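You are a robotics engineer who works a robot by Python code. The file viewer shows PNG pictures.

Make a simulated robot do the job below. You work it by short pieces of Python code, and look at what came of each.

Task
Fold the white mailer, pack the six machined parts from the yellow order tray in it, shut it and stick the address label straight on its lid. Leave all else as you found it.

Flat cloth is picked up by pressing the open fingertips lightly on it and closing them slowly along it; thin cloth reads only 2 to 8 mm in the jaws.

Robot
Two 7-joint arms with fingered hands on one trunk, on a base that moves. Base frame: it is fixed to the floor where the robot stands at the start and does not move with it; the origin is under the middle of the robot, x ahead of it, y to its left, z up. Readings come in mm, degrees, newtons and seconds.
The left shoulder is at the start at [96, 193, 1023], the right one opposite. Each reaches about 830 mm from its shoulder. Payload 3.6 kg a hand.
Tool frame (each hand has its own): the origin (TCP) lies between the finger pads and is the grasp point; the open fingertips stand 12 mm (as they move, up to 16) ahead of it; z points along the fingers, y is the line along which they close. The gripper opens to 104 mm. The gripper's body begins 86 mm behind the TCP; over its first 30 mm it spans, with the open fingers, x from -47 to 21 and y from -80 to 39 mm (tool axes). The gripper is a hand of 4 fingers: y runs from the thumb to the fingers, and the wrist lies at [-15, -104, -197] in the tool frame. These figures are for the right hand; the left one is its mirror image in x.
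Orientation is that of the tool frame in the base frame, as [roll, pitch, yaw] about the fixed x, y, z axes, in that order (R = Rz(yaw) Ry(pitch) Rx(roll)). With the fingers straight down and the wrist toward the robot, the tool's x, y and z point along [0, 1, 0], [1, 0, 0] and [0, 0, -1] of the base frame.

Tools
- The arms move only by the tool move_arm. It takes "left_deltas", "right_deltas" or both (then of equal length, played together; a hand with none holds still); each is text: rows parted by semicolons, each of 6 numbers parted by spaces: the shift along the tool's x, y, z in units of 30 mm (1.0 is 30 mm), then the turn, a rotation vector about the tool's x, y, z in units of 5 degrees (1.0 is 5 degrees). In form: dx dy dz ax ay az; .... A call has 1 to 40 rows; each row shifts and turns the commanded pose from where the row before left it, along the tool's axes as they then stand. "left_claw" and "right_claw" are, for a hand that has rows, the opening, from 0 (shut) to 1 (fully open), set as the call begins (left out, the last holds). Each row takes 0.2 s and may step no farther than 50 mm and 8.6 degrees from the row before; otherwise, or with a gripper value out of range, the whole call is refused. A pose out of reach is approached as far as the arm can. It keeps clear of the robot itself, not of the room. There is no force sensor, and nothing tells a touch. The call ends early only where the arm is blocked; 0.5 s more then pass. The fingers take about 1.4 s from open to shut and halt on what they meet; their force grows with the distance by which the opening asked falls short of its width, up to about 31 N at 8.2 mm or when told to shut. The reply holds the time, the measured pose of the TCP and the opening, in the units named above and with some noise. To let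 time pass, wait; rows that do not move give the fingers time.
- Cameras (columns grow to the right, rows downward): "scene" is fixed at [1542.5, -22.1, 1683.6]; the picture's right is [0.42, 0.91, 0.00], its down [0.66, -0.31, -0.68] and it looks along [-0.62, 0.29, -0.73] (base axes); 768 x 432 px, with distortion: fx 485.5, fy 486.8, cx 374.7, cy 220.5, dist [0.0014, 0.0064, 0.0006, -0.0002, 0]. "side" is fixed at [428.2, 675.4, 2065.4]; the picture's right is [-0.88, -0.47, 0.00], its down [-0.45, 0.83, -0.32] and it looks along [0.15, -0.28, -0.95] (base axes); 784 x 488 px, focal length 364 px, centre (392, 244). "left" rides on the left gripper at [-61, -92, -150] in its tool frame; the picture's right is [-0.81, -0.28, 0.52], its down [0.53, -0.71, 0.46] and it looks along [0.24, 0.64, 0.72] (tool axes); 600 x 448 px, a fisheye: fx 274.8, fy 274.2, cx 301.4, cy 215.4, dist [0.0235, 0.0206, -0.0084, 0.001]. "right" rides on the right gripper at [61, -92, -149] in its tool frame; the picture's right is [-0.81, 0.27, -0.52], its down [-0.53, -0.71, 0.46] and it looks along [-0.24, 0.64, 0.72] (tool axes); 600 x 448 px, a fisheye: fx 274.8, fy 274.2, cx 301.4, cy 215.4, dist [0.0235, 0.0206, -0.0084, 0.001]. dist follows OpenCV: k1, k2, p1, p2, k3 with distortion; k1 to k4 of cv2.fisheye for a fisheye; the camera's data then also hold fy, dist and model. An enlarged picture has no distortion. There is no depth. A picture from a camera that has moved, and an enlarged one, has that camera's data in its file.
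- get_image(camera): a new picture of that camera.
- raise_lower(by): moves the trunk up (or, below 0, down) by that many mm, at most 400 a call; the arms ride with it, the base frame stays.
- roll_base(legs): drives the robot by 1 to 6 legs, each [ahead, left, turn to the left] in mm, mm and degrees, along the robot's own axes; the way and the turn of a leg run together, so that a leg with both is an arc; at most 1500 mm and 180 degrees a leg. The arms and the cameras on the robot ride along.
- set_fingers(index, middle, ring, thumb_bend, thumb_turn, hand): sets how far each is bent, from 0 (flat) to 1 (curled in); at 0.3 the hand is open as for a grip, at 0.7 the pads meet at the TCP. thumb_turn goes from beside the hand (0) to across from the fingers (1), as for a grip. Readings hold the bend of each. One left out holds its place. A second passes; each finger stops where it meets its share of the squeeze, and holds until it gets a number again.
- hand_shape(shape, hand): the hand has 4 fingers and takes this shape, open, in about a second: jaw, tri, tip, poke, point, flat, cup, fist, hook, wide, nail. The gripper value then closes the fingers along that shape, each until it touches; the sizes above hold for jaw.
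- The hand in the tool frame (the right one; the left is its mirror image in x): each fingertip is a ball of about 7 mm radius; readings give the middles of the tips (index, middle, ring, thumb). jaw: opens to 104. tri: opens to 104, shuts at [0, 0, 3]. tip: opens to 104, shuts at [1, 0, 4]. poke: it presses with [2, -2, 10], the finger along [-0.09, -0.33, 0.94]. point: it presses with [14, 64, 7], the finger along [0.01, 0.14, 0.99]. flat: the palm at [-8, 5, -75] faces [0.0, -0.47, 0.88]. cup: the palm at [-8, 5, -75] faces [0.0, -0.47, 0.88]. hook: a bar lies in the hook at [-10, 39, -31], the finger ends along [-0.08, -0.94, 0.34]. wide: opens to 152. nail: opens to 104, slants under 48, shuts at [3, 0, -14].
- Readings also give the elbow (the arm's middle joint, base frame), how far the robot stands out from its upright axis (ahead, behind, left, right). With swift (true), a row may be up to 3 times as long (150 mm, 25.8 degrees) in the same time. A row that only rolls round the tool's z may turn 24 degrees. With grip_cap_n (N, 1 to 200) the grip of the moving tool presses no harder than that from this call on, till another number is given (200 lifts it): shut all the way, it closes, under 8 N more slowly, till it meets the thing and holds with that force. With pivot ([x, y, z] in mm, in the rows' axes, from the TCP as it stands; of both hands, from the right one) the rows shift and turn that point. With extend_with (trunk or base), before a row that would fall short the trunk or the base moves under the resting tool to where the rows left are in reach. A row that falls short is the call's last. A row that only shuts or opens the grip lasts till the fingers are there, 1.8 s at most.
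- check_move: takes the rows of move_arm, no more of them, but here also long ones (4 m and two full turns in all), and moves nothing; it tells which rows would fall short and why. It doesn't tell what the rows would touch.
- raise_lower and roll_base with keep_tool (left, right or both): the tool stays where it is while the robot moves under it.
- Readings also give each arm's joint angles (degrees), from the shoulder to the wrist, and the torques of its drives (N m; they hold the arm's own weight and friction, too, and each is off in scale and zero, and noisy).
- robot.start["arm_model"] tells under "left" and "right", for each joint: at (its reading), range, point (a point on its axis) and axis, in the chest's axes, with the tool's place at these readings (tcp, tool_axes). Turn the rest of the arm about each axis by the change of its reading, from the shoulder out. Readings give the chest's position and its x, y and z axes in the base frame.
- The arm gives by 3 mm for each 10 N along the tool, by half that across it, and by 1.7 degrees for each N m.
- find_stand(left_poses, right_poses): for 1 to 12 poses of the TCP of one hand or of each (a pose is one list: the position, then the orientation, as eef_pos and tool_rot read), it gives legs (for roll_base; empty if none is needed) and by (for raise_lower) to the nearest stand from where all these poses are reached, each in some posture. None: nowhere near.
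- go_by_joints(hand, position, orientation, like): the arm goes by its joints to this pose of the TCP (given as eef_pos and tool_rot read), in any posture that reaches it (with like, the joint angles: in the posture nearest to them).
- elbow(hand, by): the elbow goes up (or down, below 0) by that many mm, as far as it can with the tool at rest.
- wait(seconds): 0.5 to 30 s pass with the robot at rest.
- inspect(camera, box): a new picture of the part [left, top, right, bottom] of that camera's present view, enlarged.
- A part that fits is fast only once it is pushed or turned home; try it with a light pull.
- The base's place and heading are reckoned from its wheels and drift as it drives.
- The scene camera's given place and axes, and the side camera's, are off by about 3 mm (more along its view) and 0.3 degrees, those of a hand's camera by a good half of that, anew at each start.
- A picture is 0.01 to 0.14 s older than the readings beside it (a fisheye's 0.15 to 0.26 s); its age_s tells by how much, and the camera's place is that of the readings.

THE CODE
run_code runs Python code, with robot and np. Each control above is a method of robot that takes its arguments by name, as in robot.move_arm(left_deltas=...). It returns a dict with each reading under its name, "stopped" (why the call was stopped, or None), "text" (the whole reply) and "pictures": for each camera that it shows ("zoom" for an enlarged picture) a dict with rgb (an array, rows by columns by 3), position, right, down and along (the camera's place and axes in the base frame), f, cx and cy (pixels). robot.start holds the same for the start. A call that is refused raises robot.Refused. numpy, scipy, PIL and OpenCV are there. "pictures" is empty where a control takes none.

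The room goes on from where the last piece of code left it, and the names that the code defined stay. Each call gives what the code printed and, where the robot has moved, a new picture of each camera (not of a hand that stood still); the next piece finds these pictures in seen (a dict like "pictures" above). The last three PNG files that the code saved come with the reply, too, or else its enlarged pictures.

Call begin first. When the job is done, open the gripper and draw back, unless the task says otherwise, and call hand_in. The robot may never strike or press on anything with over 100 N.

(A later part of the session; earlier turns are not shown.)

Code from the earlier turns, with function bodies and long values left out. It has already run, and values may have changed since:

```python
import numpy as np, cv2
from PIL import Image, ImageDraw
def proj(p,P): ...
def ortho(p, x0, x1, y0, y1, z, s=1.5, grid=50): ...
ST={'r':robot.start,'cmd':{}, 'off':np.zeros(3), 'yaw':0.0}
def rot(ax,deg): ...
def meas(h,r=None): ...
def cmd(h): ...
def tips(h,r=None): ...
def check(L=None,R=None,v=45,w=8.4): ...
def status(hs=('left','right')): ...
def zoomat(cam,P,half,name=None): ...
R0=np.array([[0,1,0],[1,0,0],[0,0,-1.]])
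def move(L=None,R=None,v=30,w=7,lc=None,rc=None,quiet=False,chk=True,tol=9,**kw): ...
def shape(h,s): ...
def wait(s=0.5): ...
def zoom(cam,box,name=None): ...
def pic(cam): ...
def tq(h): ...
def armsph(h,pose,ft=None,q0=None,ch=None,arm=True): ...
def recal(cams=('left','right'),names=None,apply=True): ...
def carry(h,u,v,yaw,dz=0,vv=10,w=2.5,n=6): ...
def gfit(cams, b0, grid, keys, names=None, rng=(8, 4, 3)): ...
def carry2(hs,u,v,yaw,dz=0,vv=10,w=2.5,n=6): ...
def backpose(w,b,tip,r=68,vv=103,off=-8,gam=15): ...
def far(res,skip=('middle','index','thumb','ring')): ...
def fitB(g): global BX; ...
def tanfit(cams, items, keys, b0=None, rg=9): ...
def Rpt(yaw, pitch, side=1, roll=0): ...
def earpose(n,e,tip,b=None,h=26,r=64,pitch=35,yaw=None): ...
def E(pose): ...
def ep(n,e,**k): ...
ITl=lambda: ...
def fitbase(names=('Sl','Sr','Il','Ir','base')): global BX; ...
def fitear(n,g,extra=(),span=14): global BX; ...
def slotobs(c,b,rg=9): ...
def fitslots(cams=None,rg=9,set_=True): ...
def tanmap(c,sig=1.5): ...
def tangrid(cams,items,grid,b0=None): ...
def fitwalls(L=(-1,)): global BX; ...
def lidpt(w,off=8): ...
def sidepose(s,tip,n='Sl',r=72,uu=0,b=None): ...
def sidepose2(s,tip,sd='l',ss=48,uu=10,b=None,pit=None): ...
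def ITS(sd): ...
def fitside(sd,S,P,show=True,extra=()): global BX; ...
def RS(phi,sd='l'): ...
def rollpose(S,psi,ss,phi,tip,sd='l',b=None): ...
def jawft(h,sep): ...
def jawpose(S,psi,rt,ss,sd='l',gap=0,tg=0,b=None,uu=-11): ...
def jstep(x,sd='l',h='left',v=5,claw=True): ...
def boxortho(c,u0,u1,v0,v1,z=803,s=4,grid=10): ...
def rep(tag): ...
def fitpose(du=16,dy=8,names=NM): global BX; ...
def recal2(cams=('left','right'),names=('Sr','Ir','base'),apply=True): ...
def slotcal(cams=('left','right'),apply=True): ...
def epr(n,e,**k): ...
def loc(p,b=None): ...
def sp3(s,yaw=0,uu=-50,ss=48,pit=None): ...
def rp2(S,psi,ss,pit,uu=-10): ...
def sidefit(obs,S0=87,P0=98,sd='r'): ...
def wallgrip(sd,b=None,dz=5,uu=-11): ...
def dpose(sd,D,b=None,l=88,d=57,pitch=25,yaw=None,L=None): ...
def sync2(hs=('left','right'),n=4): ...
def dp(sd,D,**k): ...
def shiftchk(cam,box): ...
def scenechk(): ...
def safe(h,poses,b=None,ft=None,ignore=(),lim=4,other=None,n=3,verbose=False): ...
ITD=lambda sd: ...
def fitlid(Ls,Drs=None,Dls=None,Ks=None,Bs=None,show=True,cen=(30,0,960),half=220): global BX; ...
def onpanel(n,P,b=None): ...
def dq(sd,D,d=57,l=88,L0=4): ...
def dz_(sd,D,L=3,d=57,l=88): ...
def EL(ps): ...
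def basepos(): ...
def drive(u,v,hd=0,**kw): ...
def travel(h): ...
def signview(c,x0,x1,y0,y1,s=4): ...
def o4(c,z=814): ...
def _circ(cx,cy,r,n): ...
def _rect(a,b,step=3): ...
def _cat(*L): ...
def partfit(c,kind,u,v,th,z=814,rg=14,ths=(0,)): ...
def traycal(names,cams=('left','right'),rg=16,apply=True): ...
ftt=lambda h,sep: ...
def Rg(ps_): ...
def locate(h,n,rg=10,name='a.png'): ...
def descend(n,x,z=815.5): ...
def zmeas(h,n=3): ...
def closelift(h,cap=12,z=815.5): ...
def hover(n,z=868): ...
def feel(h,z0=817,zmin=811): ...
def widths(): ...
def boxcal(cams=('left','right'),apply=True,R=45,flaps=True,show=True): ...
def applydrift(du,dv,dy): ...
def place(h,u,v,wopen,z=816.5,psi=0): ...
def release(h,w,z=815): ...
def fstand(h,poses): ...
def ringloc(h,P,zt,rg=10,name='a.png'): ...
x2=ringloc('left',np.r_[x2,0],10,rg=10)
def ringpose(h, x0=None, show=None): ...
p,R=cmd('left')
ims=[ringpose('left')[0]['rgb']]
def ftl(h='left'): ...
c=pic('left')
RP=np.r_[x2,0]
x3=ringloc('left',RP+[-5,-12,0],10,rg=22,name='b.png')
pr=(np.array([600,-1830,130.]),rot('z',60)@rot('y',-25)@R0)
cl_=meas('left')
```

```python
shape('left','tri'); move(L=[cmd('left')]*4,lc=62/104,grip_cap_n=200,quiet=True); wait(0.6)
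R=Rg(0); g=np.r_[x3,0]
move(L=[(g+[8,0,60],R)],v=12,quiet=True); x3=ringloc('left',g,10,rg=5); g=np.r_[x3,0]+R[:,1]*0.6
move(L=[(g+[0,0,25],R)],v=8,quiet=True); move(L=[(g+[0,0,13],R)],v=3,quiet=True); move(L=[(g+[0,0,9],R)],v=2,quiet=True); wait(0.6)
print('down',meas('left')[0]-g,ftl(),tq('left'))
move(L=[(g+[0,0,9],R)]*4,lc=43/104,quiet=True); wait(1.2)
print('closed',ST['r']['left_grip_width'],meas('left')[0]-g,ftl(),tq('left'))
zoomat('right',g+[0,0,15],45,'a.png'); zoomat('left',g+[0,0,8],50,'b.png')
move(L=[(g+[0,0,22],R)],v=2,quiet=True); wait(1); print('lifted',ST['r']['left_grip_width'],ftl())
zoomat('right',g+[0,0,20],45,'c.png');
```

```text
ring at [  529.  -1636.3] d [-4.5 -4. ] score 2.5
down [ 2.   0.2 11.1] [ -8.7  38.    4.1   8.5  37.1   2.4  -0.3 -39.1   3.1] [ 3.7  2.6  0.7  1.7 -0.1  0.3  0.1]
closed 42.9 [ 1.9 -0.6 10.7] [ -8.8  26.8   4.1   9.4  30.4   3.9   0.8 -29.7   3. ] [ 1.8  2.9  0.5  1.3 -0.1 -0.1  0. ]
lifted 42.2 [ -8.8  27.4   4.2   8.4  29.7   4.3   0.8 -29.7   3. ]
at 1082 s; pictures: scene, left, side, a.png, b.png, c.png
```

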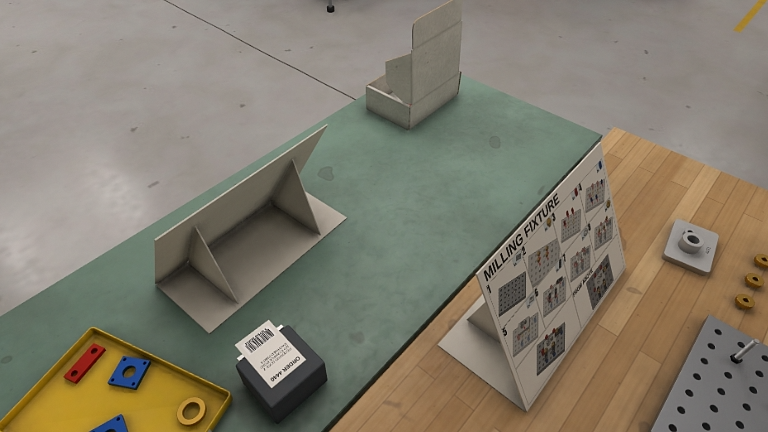

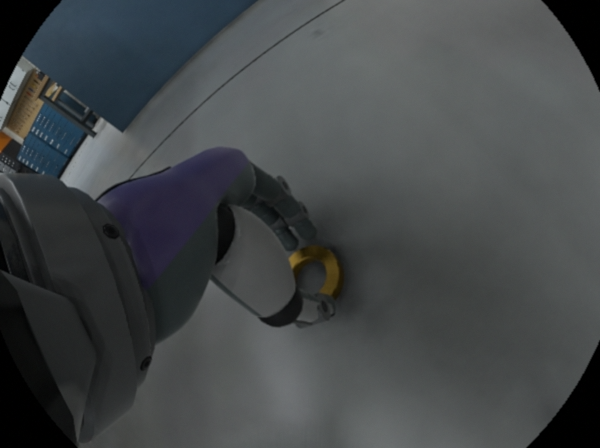

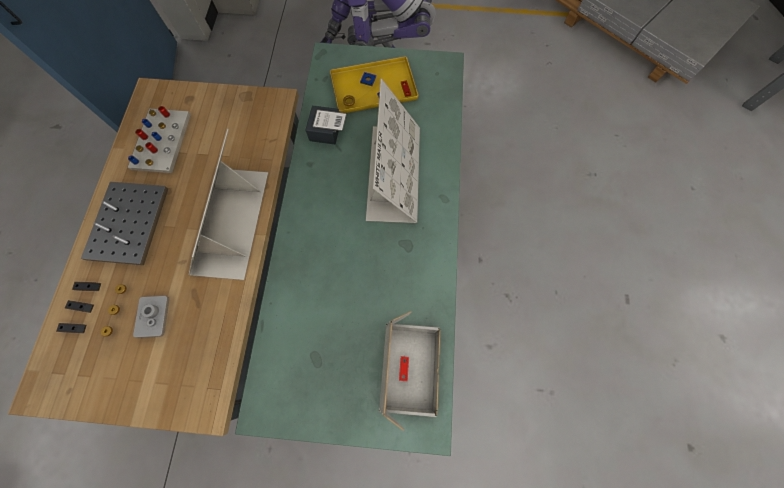

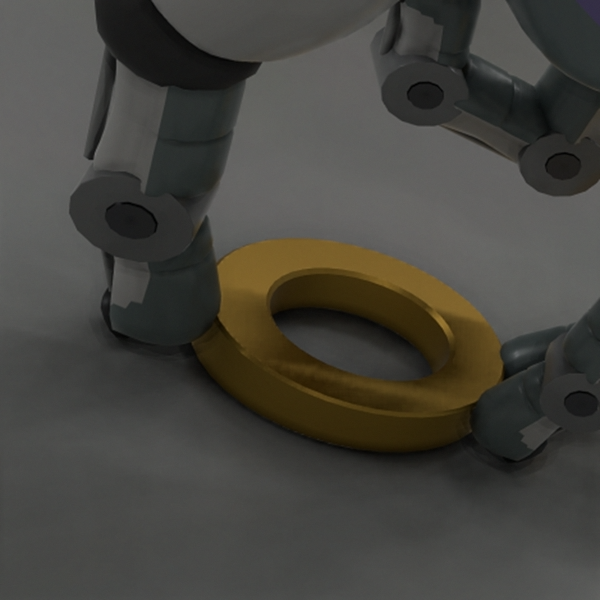

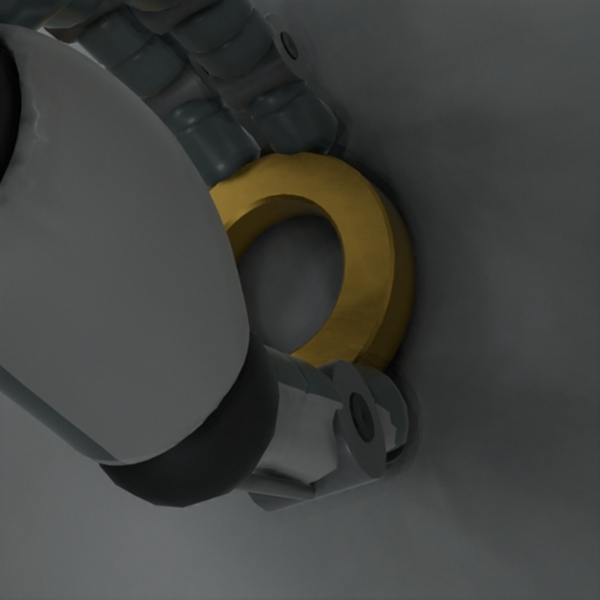

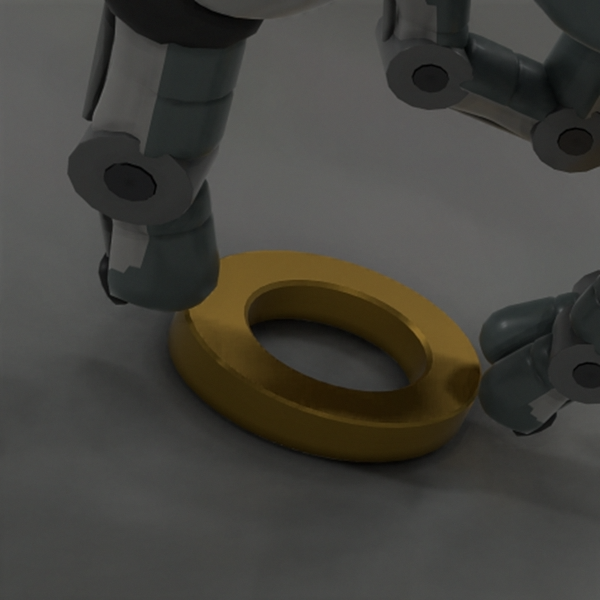

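```python
move(L=[(g+[0,0,30],R)]*3,lc=62/104,v=8,quiet=True)
move(L=[(g+[25,35,65],R)],v=12,quiet=True); wait(0.5)
x4=ringloc('left',g,10,rg=14,name='a.png'); x5=ringloc('right',np.r_[x4,0],10,rg=10,name='b.png')
# ring size from the left view
c=zoomat('left',[x4[0],x4[1],10],50); im=np.array(ortho(c,x4[0]-35,x4[0]+35,x4[1]-35,x4[1]+35,10,8,5)); Image.fromarray(np.clip(im*2.0,0,255).astype(np.uint8)).save('c.png')
```

```text
ring at [  528.6 -1631.3] d [-1.  5.] score 2.6
ring at [  533.1 -1628.3] d [4.5 3. ] score 2.4
at 1084 s; pictures: scene, left, side, a.png, b.png, c.png
```

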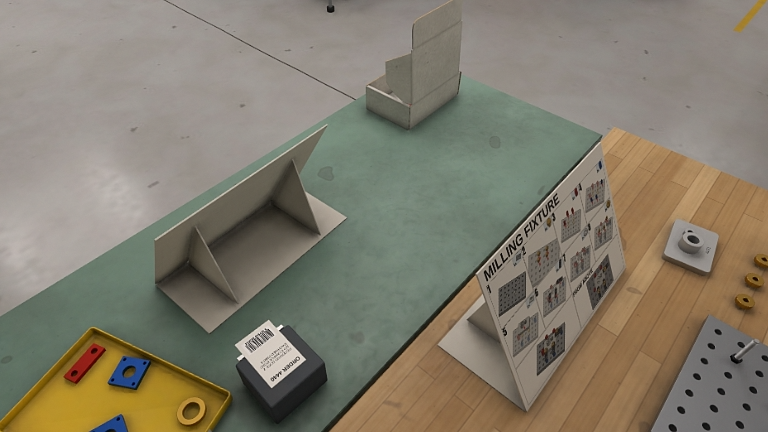

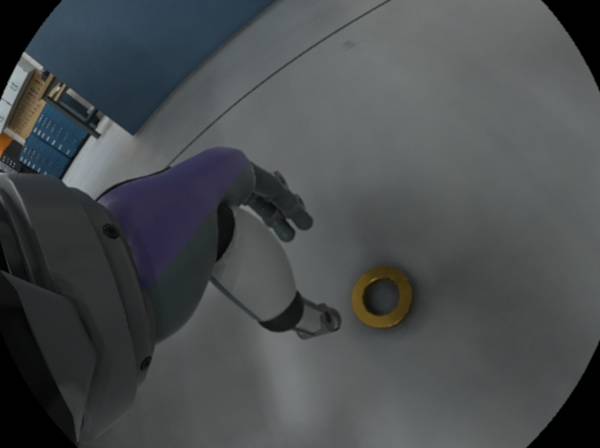

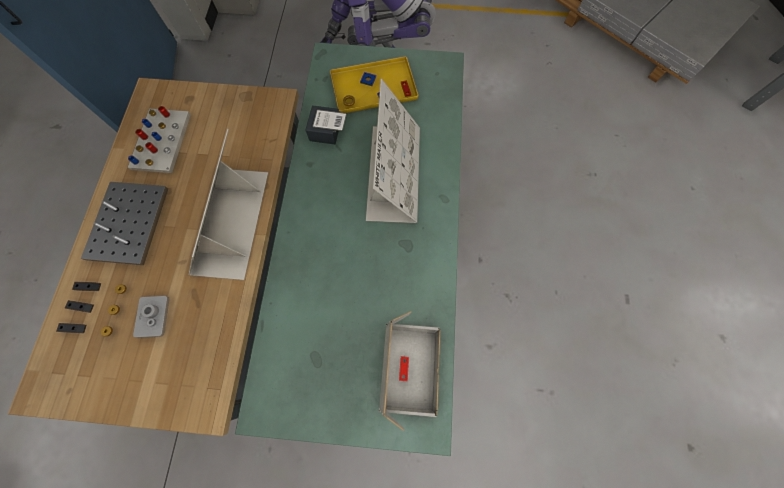

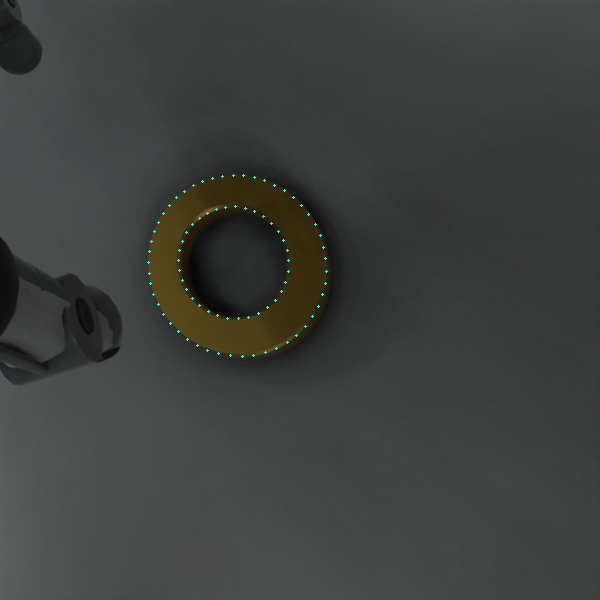

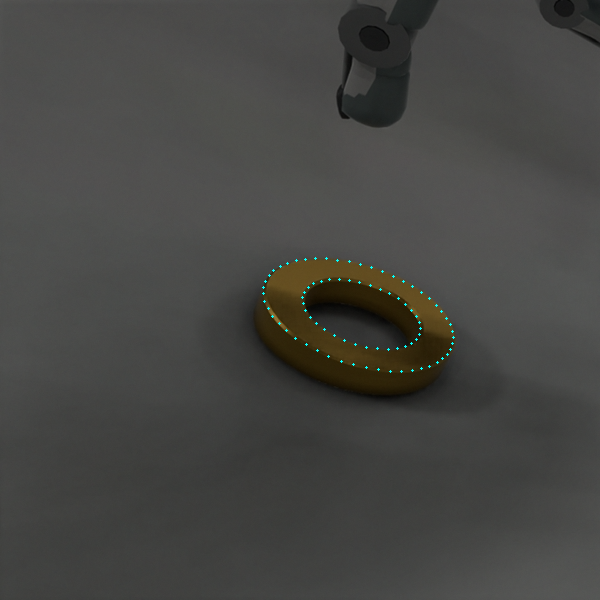

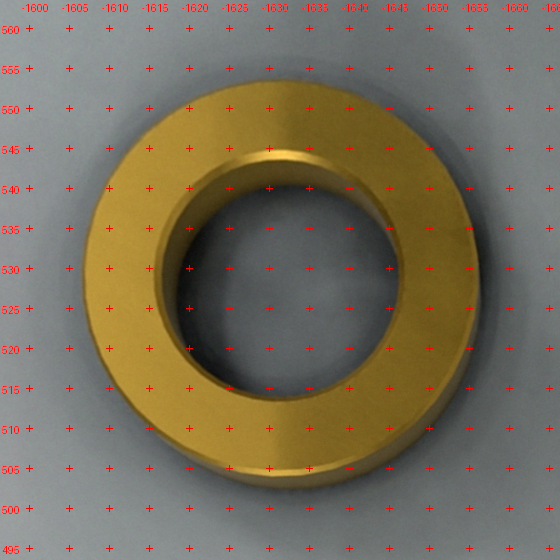

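```python
RP=np.array([529,-1631.4,0.])
move(L=[(cmd('left')[0]+[-20,-10,15],None)],R=[(cmd('right')[0]+[-30,-30,0],None)],v=15,quiet=True)
bp=basepos()[0]; drive(bp[0]+40,bp[1]+30,hd=basepos()[1])
shape('left','nail')
move(L=[(RP+[25,35,60],Rg(0))],v=12,lc=56/104,quiet=True); wait(1); print(ftl())
x4=ringloc('left',RP,10,rg=14,name='b.png')
def upright(c,P,half,s=8,name='a.png',gain=2.0):
    # view toward P with vertical kept upright
    a=np.array(P,float)-c['position']; a/=np.linalg.norm(a); r=np.cross(a,[0,0,1]); r/=np.linalg.norm(r); d=np.cross(a,r); n=int(2*half*s)
    yy,xx=np.mgrid[0:n,0:n]; Q=np.array(P)+np.outer(xx.ravel()/s-half,r)+np.outer(yy.ravel()/s-half,d); uv=proj(c,Q).astype(np.float32)
    im=cv2.remap(c['rgb'],uv[:,0].reshape(n,n),uv[:,1].reshape(n,n),cv2.INTER_CUBIC); im=np.clip(im*gain,0,255).astype(np.uint8)
    if name: Image.fromarray(im).save(name)
    return im
P=meas('left')[0]+[0,0,18]; c=zoomat('right',P,75); upright(c,P,55,7); print((c['position']-P).round())
```

```text
base (array([  186. , -1850.5]), 1.0958291537731952)
[  0.2  36.1  -8.2   8.   -4.1 -46.9   0.  -35.8  -9.4]
ring at [  530.  -1632.9] d [ 1.  -1.5] score 2.6
[ -72. -332.  150.]
at 1091 s; pictures: scene, right, left, side, b.png, a.png
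```

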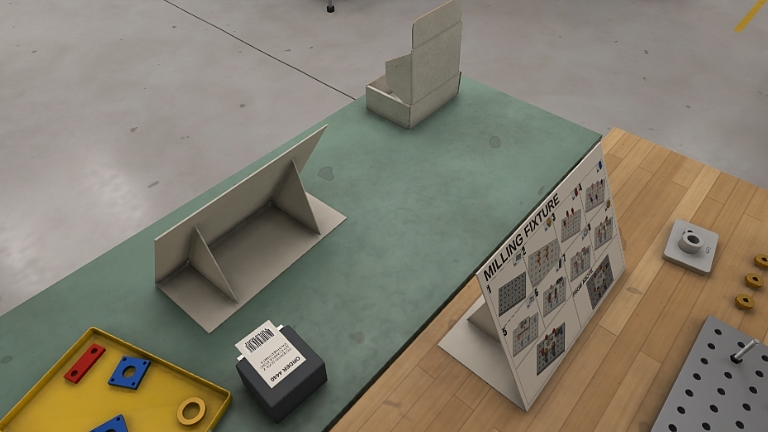

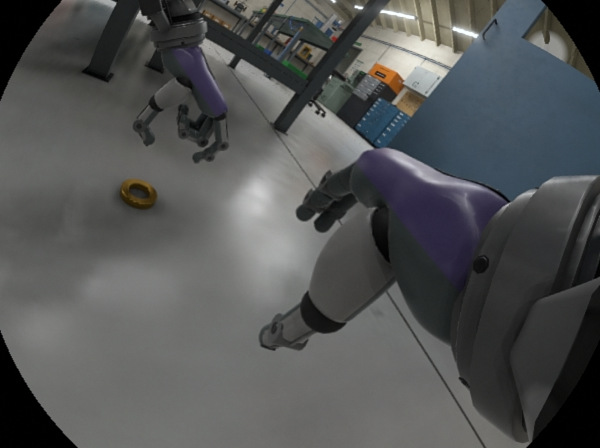

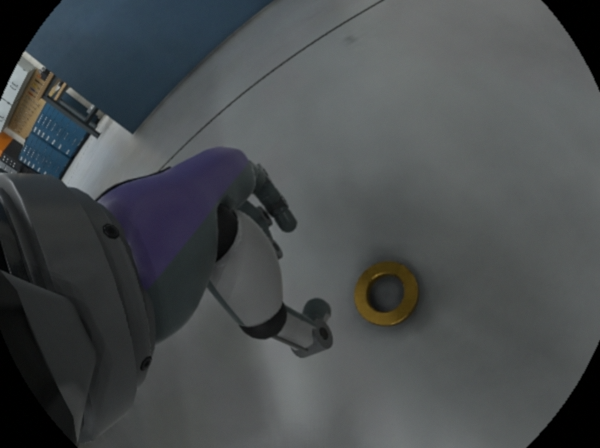

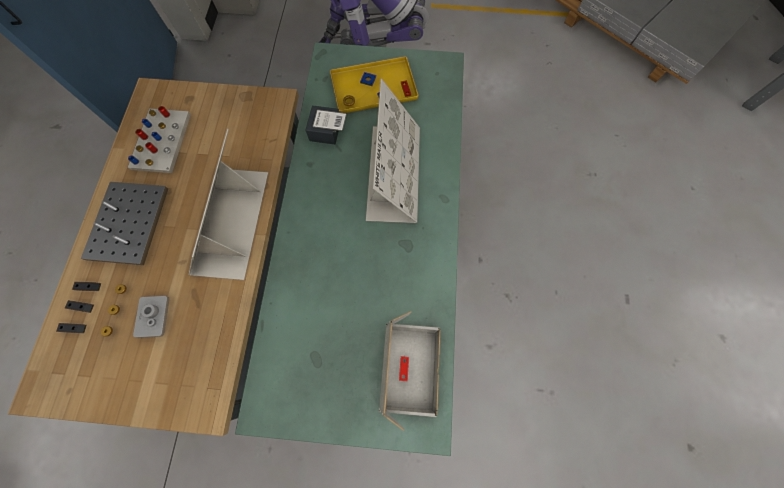

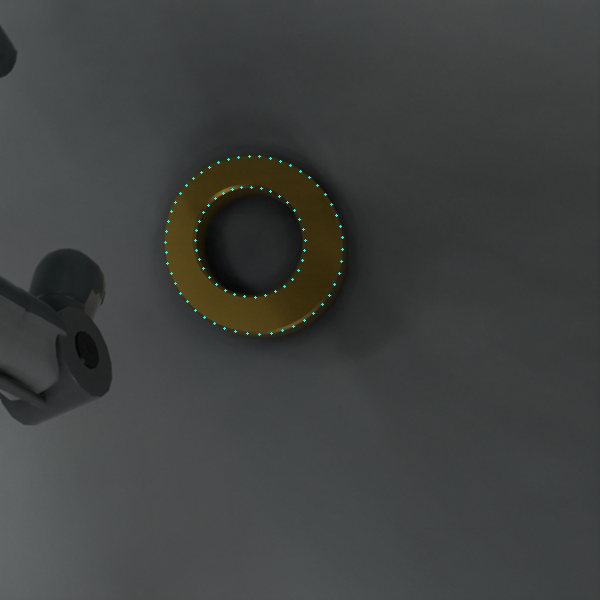

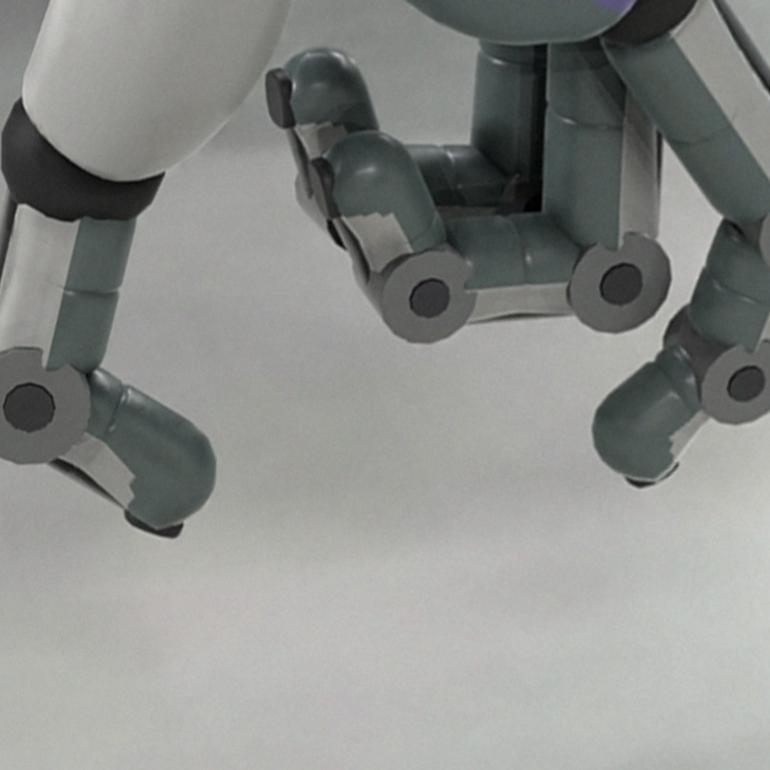

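```python
shape('left','tri'); move(L=[cmd('left')]*4,lc=60/104,grip_cap_n=200,quiet=True); wait(0.6)
R=Rg(0); g=np.r_[x4,0]+R[:,1]*0.6
move(L=[(g+[0,0,50],R),(g+[0,0,25],R)],v=10,quiet=True); move(L=[(g+[0,0,13],R)],v=3,quiet=True); move(L=[(g+[0,0,9],R)],v=2,quiet=True); wait(0.6)
print('down',meas('left')[0]-g,ftl(),tq('left'))
move(L=[(g+[0,0,9],R)]*4,lc=0,grip_cap_n=8,quiet=True); wait(1.5)
print('closed',ST['r']['left_grip_width'],meas('left')[0]-g,ftl(),tq('left'))
def two(P):
    a=upright(zoomat('right',P,55),P,40,6,None); b=np.array(Image.fromarray(np.clip(ringpose('left')[0]['rgb']*1.6,0,255).astype(np.uint8)).resize((480,480))); return np.vstack([a,b])
ims=[two(g+[0,0,12])]
move(L=[(g+[0,0,17],R)],v=2,quiet=True); wait(1); print('lifted',ST['r']['left_grip_width'],ftl()); ims.append(two(g+[0,0,15]))
wait(12); print('12s',ST['r']['left_grip_width'],ftl()); ims.append(two(g+[0,0,15]))
Image.fromarray(np.hstack(ims)).save('a.png')
```

```text
down [ 2.4  0.1 11. ] [ -8.5  37.4   3.6   9.6  36.9   3.5   0.8 -37.8   2.3] [ 0.8  1.4  0.5  0.7 -0.3 -0.3 -0.1]
closed 43.9 [ 1.2 -1.2 12. ] [ -8.1  23.4   3.3   9.1  26.3   4.4   0.4 -34.8   3.1] [-0.1  2.   0.1  0.6 -0.2 -0.3  0. ]
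lifted 40.8 [ -8.1  23.4   3.3   9.1  24.7   4.1   0.  -33.8   2.5]
12s 41.1 [ -9.3  23.2   2.6   7.8  25.1   5.4  -0.2 -35.8   2.9]
at 1116 s; pictures: scene, left, side, a.png
```

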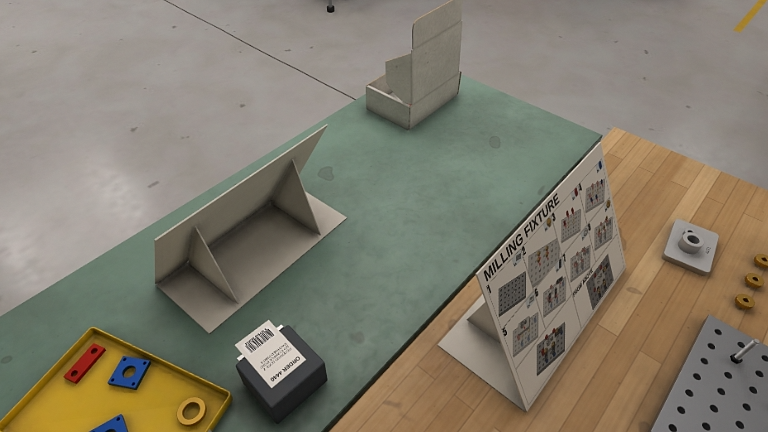

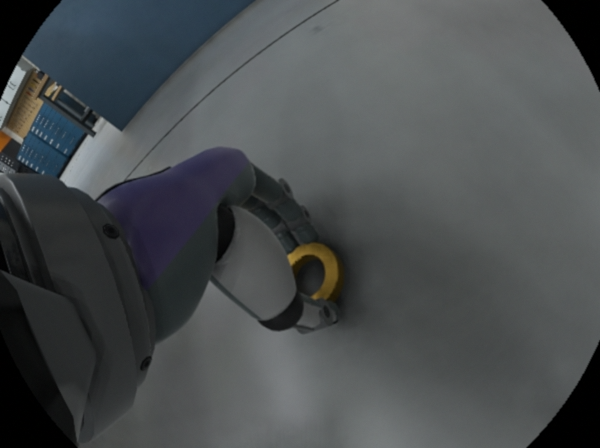

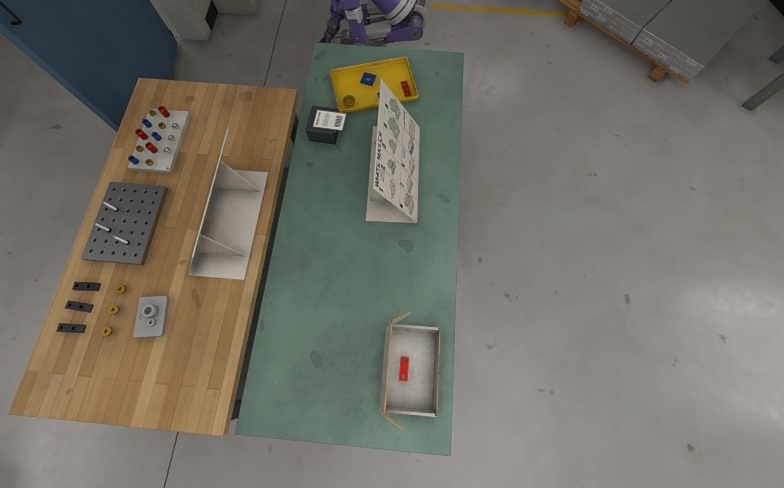

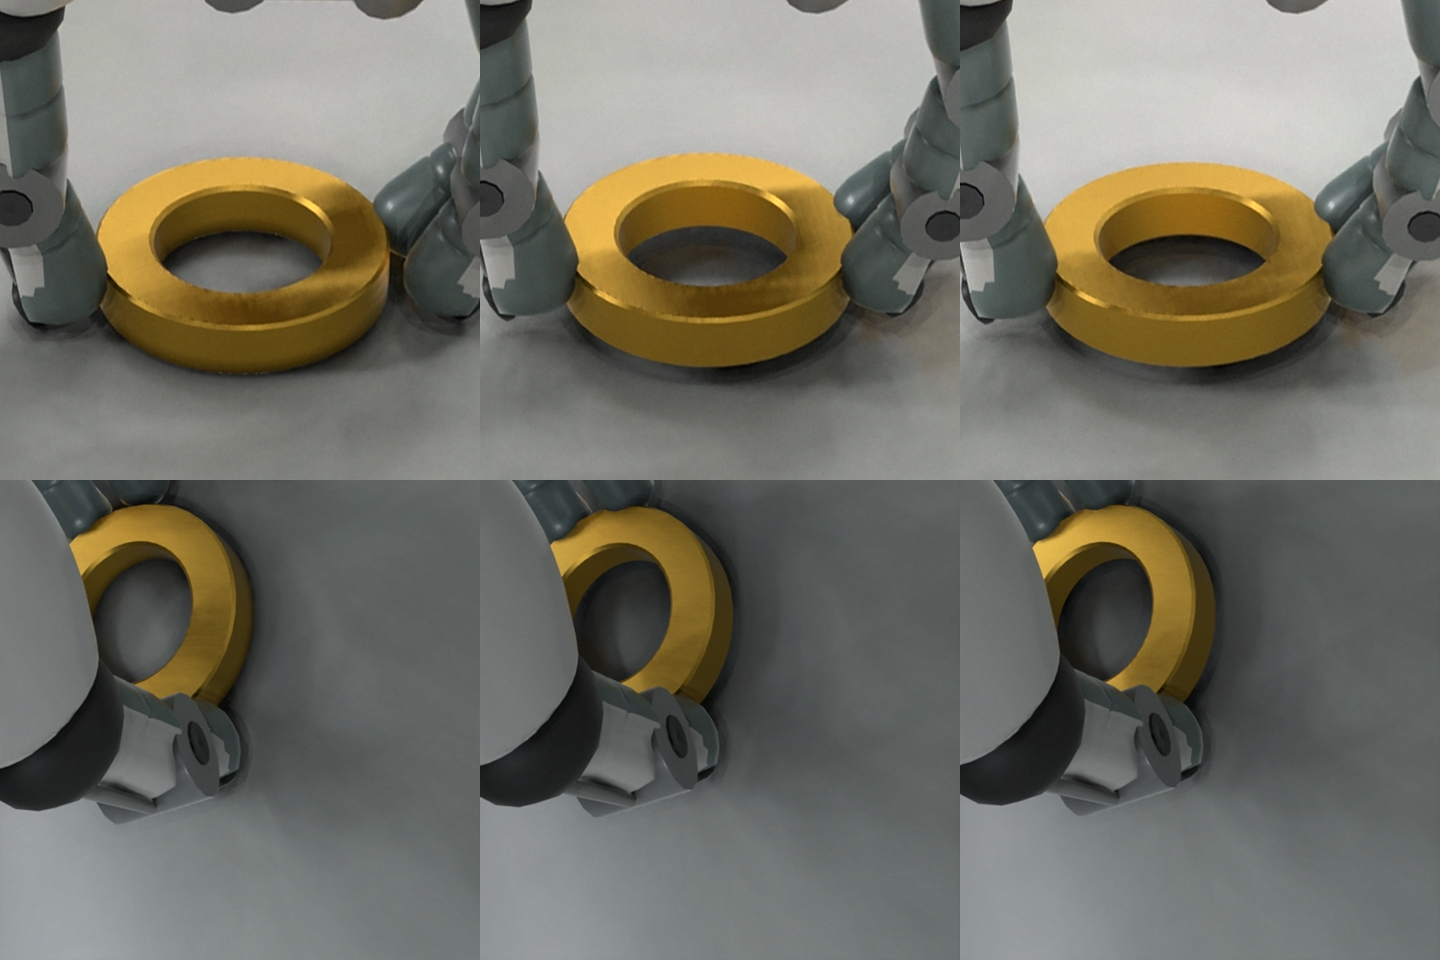

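```python
move(L=[(g+[0,0,26],R)],v=2,quiet=True); ims=[]
for i in range(3):
    wait(12); print(ST['r']['time'],ST['r']['left_grip_width'],ftl()); ims.append(two(g+[0,0,22]))
Image.fromarray(np.hstack(ims)).save('a.png')
```

```text
1129.4 40.3 [ -8.   22.8   3.9   8.9  25.1   3.2  -0.4 -33.5   3.6]
1141.4 39.8 [ -8.   22.8   3.9   8.9  25.1   3.2  -0.4 -33.5   3.6]
1153.4 40.2 [ -8.   22.8   3.9   8.9  25.1   3.2  -0.9 -34.1   3.1]
at 1153 s; pictures: scene, left, side, a.png
```

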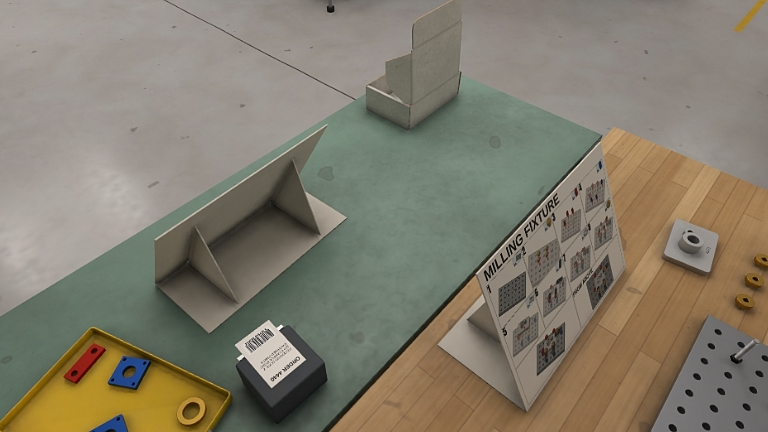

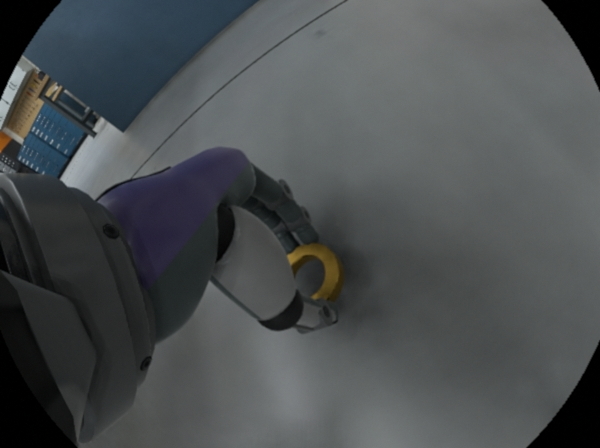

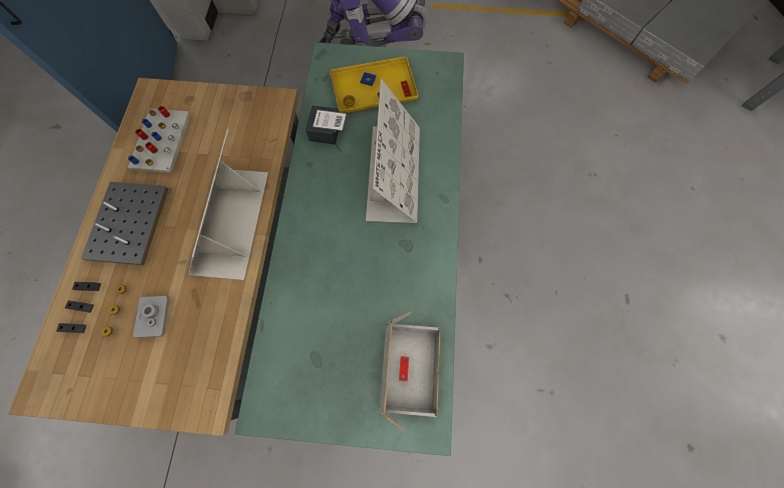

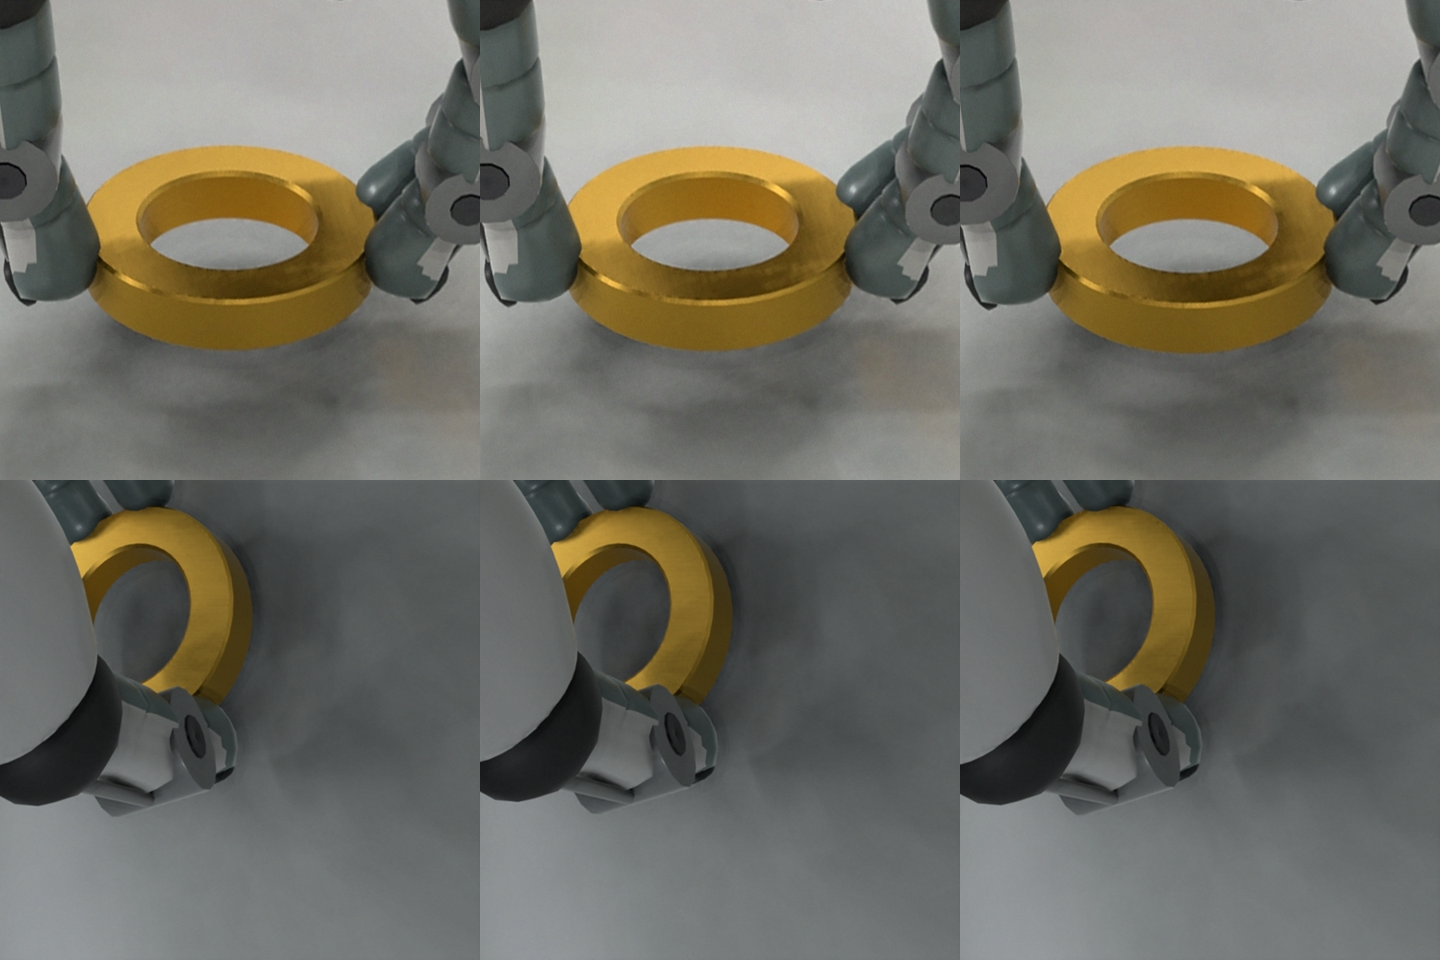

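```python
p,R=cmd('left'); ims=[]
move(L=[(p+[0,0,15],R),(p,R)]*3+[(p+[-15,0,5],R),(p+[15,0,5],R)]*2+[(p+[0,15,5],R),(p+[0,-15,5],R)]*2+[(p,R)],v=15,quiet=True); print(ST['r']['left_grip_width'],ftl()); ims.append(two(g+[0,0,22]))
if ST['r']['left_grip_width']>30:
    move(L=[(p+[0,0,40],R),(p,R)]*3,v=45,quiet=True); print(ST['r']['left_grip_width'],ftl()); ims.append(two(g+[0,0,22]))
if ST['r']['left_grip_width']>30:
    move(L=[(p+[-25,0,5],R),(p+[15,0,5],R)]*3+[(p+[0,20,5],R),(p+[0,-20,5],R)]*3+[(p,R)],v=45,quiet=True); print(ST['r']['left_grip_width'],ftl()); ims.append(two(g+[0,0,22]))
Image.fromarray(np.hstack(ims)).save('a.png')
```

```text
40.3 [ -8.   22.8   3.9   8.9  25.1   3.2   0.  -34.    3.2]
40.9 [ -7.9  22.3   3.3   8.4  23.9   4.1   0.2 -34.6   2.8]
40.9 [ -7.9  22.3   3.3   8.9  25.6   4.2   0.2 -34.6   2.8]
at 1164 s; pictures: scene, side, a.png
```

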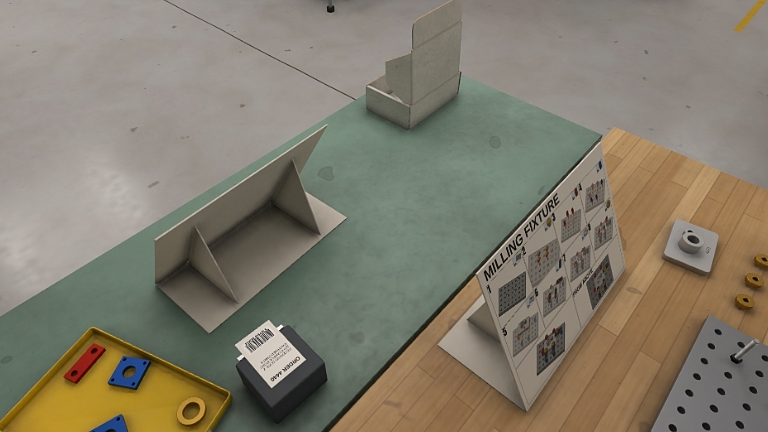

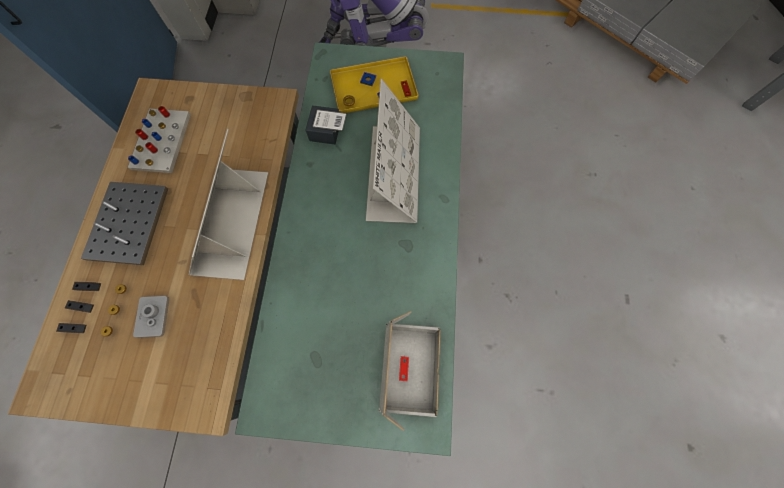

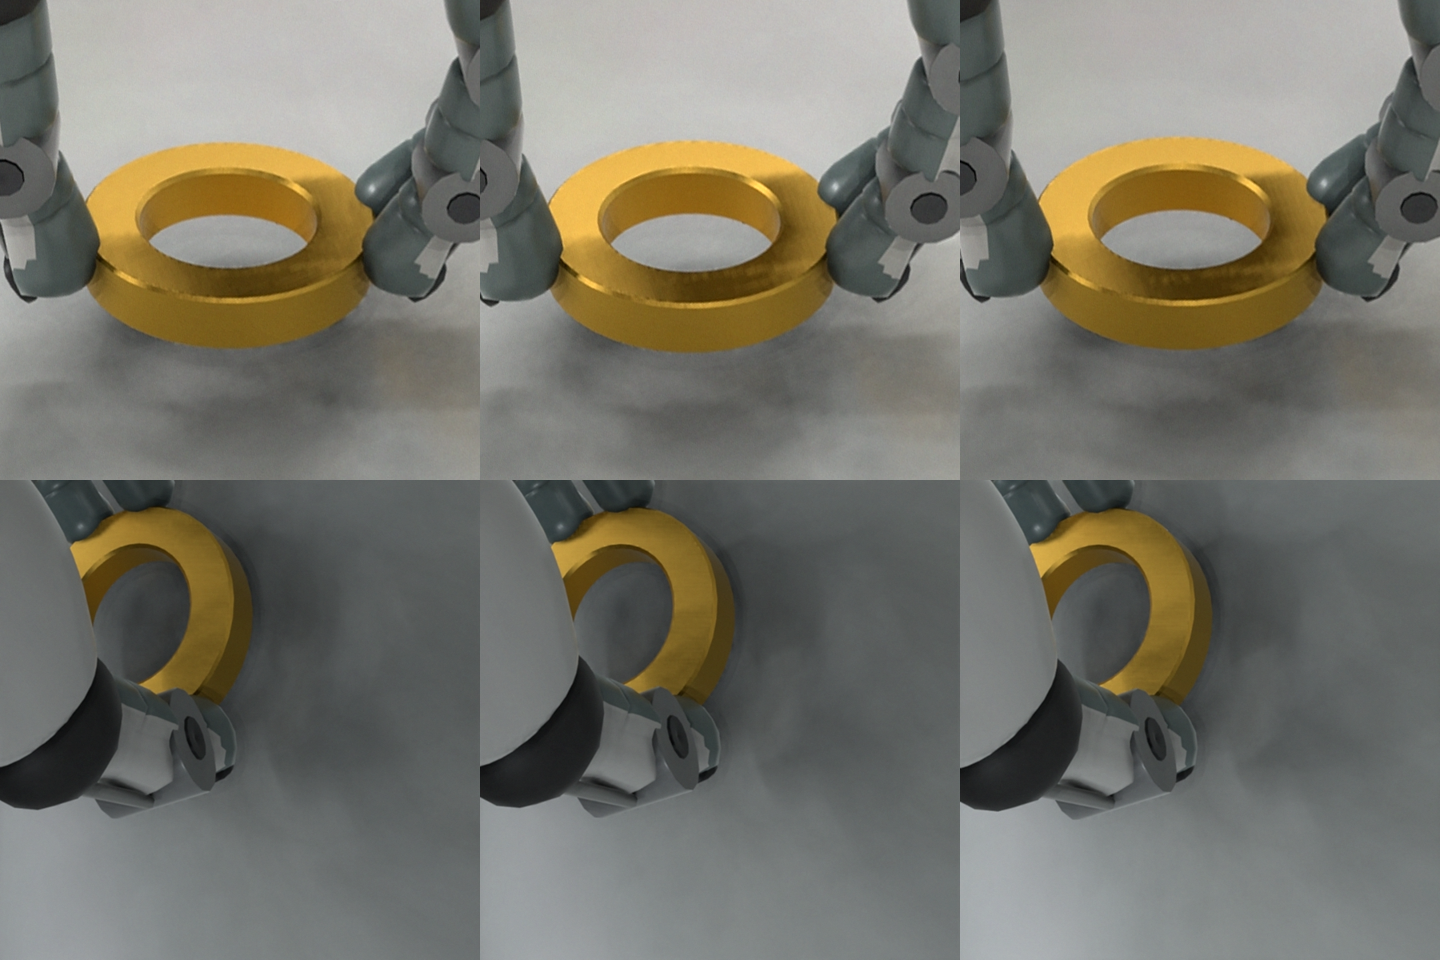

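```python
def hold(h,lo=30): 
    w=ST['r'][h+'_grip_width']; print(h,'w',w,ftl(h))
    if w<lo: raise RuntimeError('lost it')
bp,hd=basepos()
move(L=[(p+[20,0,25],R)],R=[(np.r_[bp,0]+[540,-170,420],Rg(0))],v=14,quiet=True); hold('left')
drive(-680,-1850); hold('left')
drive(-820,-1150); hold('left')
ringpose('left')[0]; Image.fromarray(ringpose('left')[0]['rgb']).save('a.png'); status()
```

```text
left w 39.9 [ -7.9  22.3   3.3   8.2  25.2   3.8  -0.3 -33.9   3.8]
base (array([ -703.4, -1845.3]), 0.09582915377319523)
left w 40.4 [ -9.5  21.9   4.2   8.9  24.7   3.8  -0.3 -33.9   3.8]
base (array([ -812.5, -1145.7]), 0.09582915377319523)
left w 41.4 [ -7.4  22.    3.    8.   24.    3.8   0.4 -34.2   2.5]
left t=1183 p [-448.2 -934.7   49.4] err [0. 0. 0.] 0.0deg w 41.4 q [27, 8, -5, 65, 2, -8, 7] elb [-733. -915.  474.]
right t=1183 p [ -281.2 -1325.1   419.8] err [0. 0. 0.] 0.0deg w 84.5 q [50, 25, -16, 129, 10, -89, 28] elb [ -611. -1463.   491.]
at 1183 s; pictures: scene, right, left, side, a.png
```

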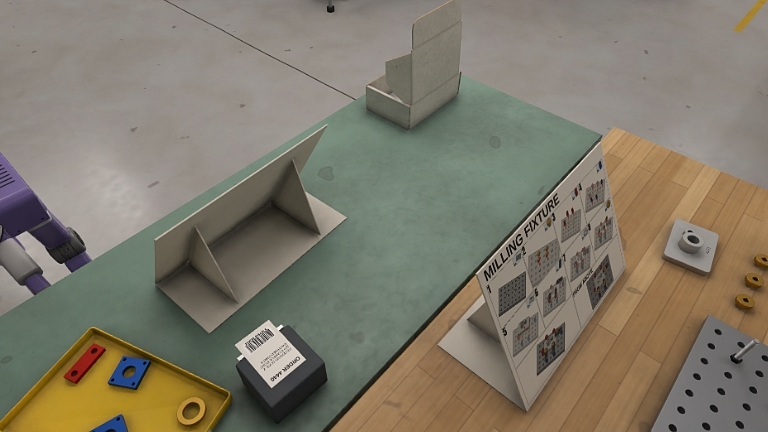

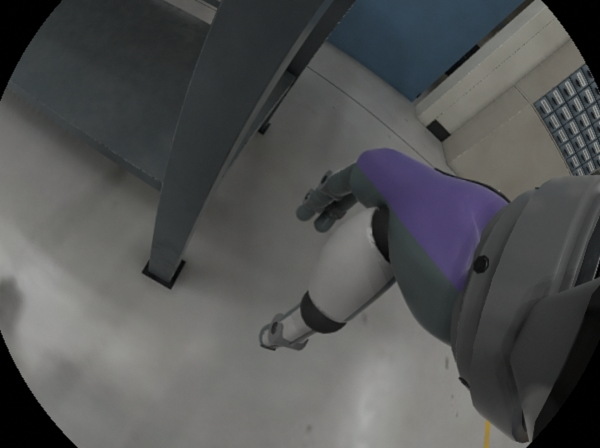

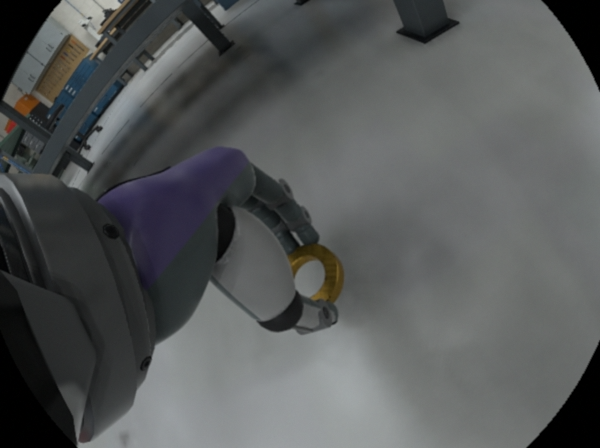

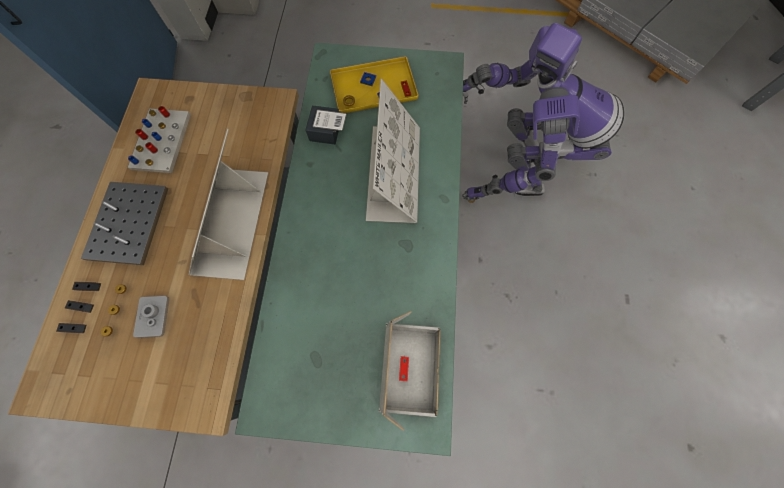

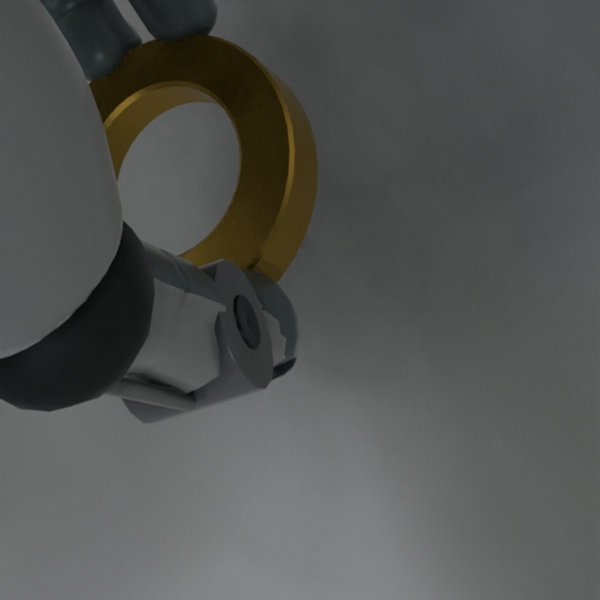

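```python
drive(-950,-1146); hold('left')
drive(-950,40); hold('left')
cs=pic('side'); print(proj(cs,meas('right')[0]),proj(cs,meas('left')[0]))
Image.fromarray(ringpose('left')[0]['rgb']).save('a.png'); status()
I=Image.fromarray(cs['rgb']); D=ImageDraw.Draw(I)
for h in ('left','right'):
    for a_,b_ in proj(cs,tips(h)): D.ellipse([a_-2,b_-2,a_+2,b_+2],outline=(0,255,255))
I.crop((420,220,720,488)).resize((900,804)).save('b.png')
```

```text
base (array([ -957.6, -1144.5]), -0.20417084622680548)
left w 41.4 [ -7.4  22.    3.    8.   24.    3.8   0.4 -34.2   2.5]
base (array([-952.1,   18.8]), -0.30417084622680335)
left w 40.3 [ -8.1  21.    4.5   9.2  25.3   4.2   0.  -34.4   2.7]
[484.2 316.1] [498.8 406.8]
left t=1197 p [-581.4  230.5   51.9] err [-0. -0.  0.] 0.0deg w 40.3 q [27, 8, -5, 65, 2, -8, 7] elb [-867.  253.  473.]
right t=1197 p [-416.8 -161.1  420.8] err [-0.  0.  0.] 0.0deg w 84.5 q [50, 25, -16, 129, 10, -89, 28] elb [-747. -295.  489.]
at 1197 s; pictures: scene, right, left, side, a.png, b.png
```

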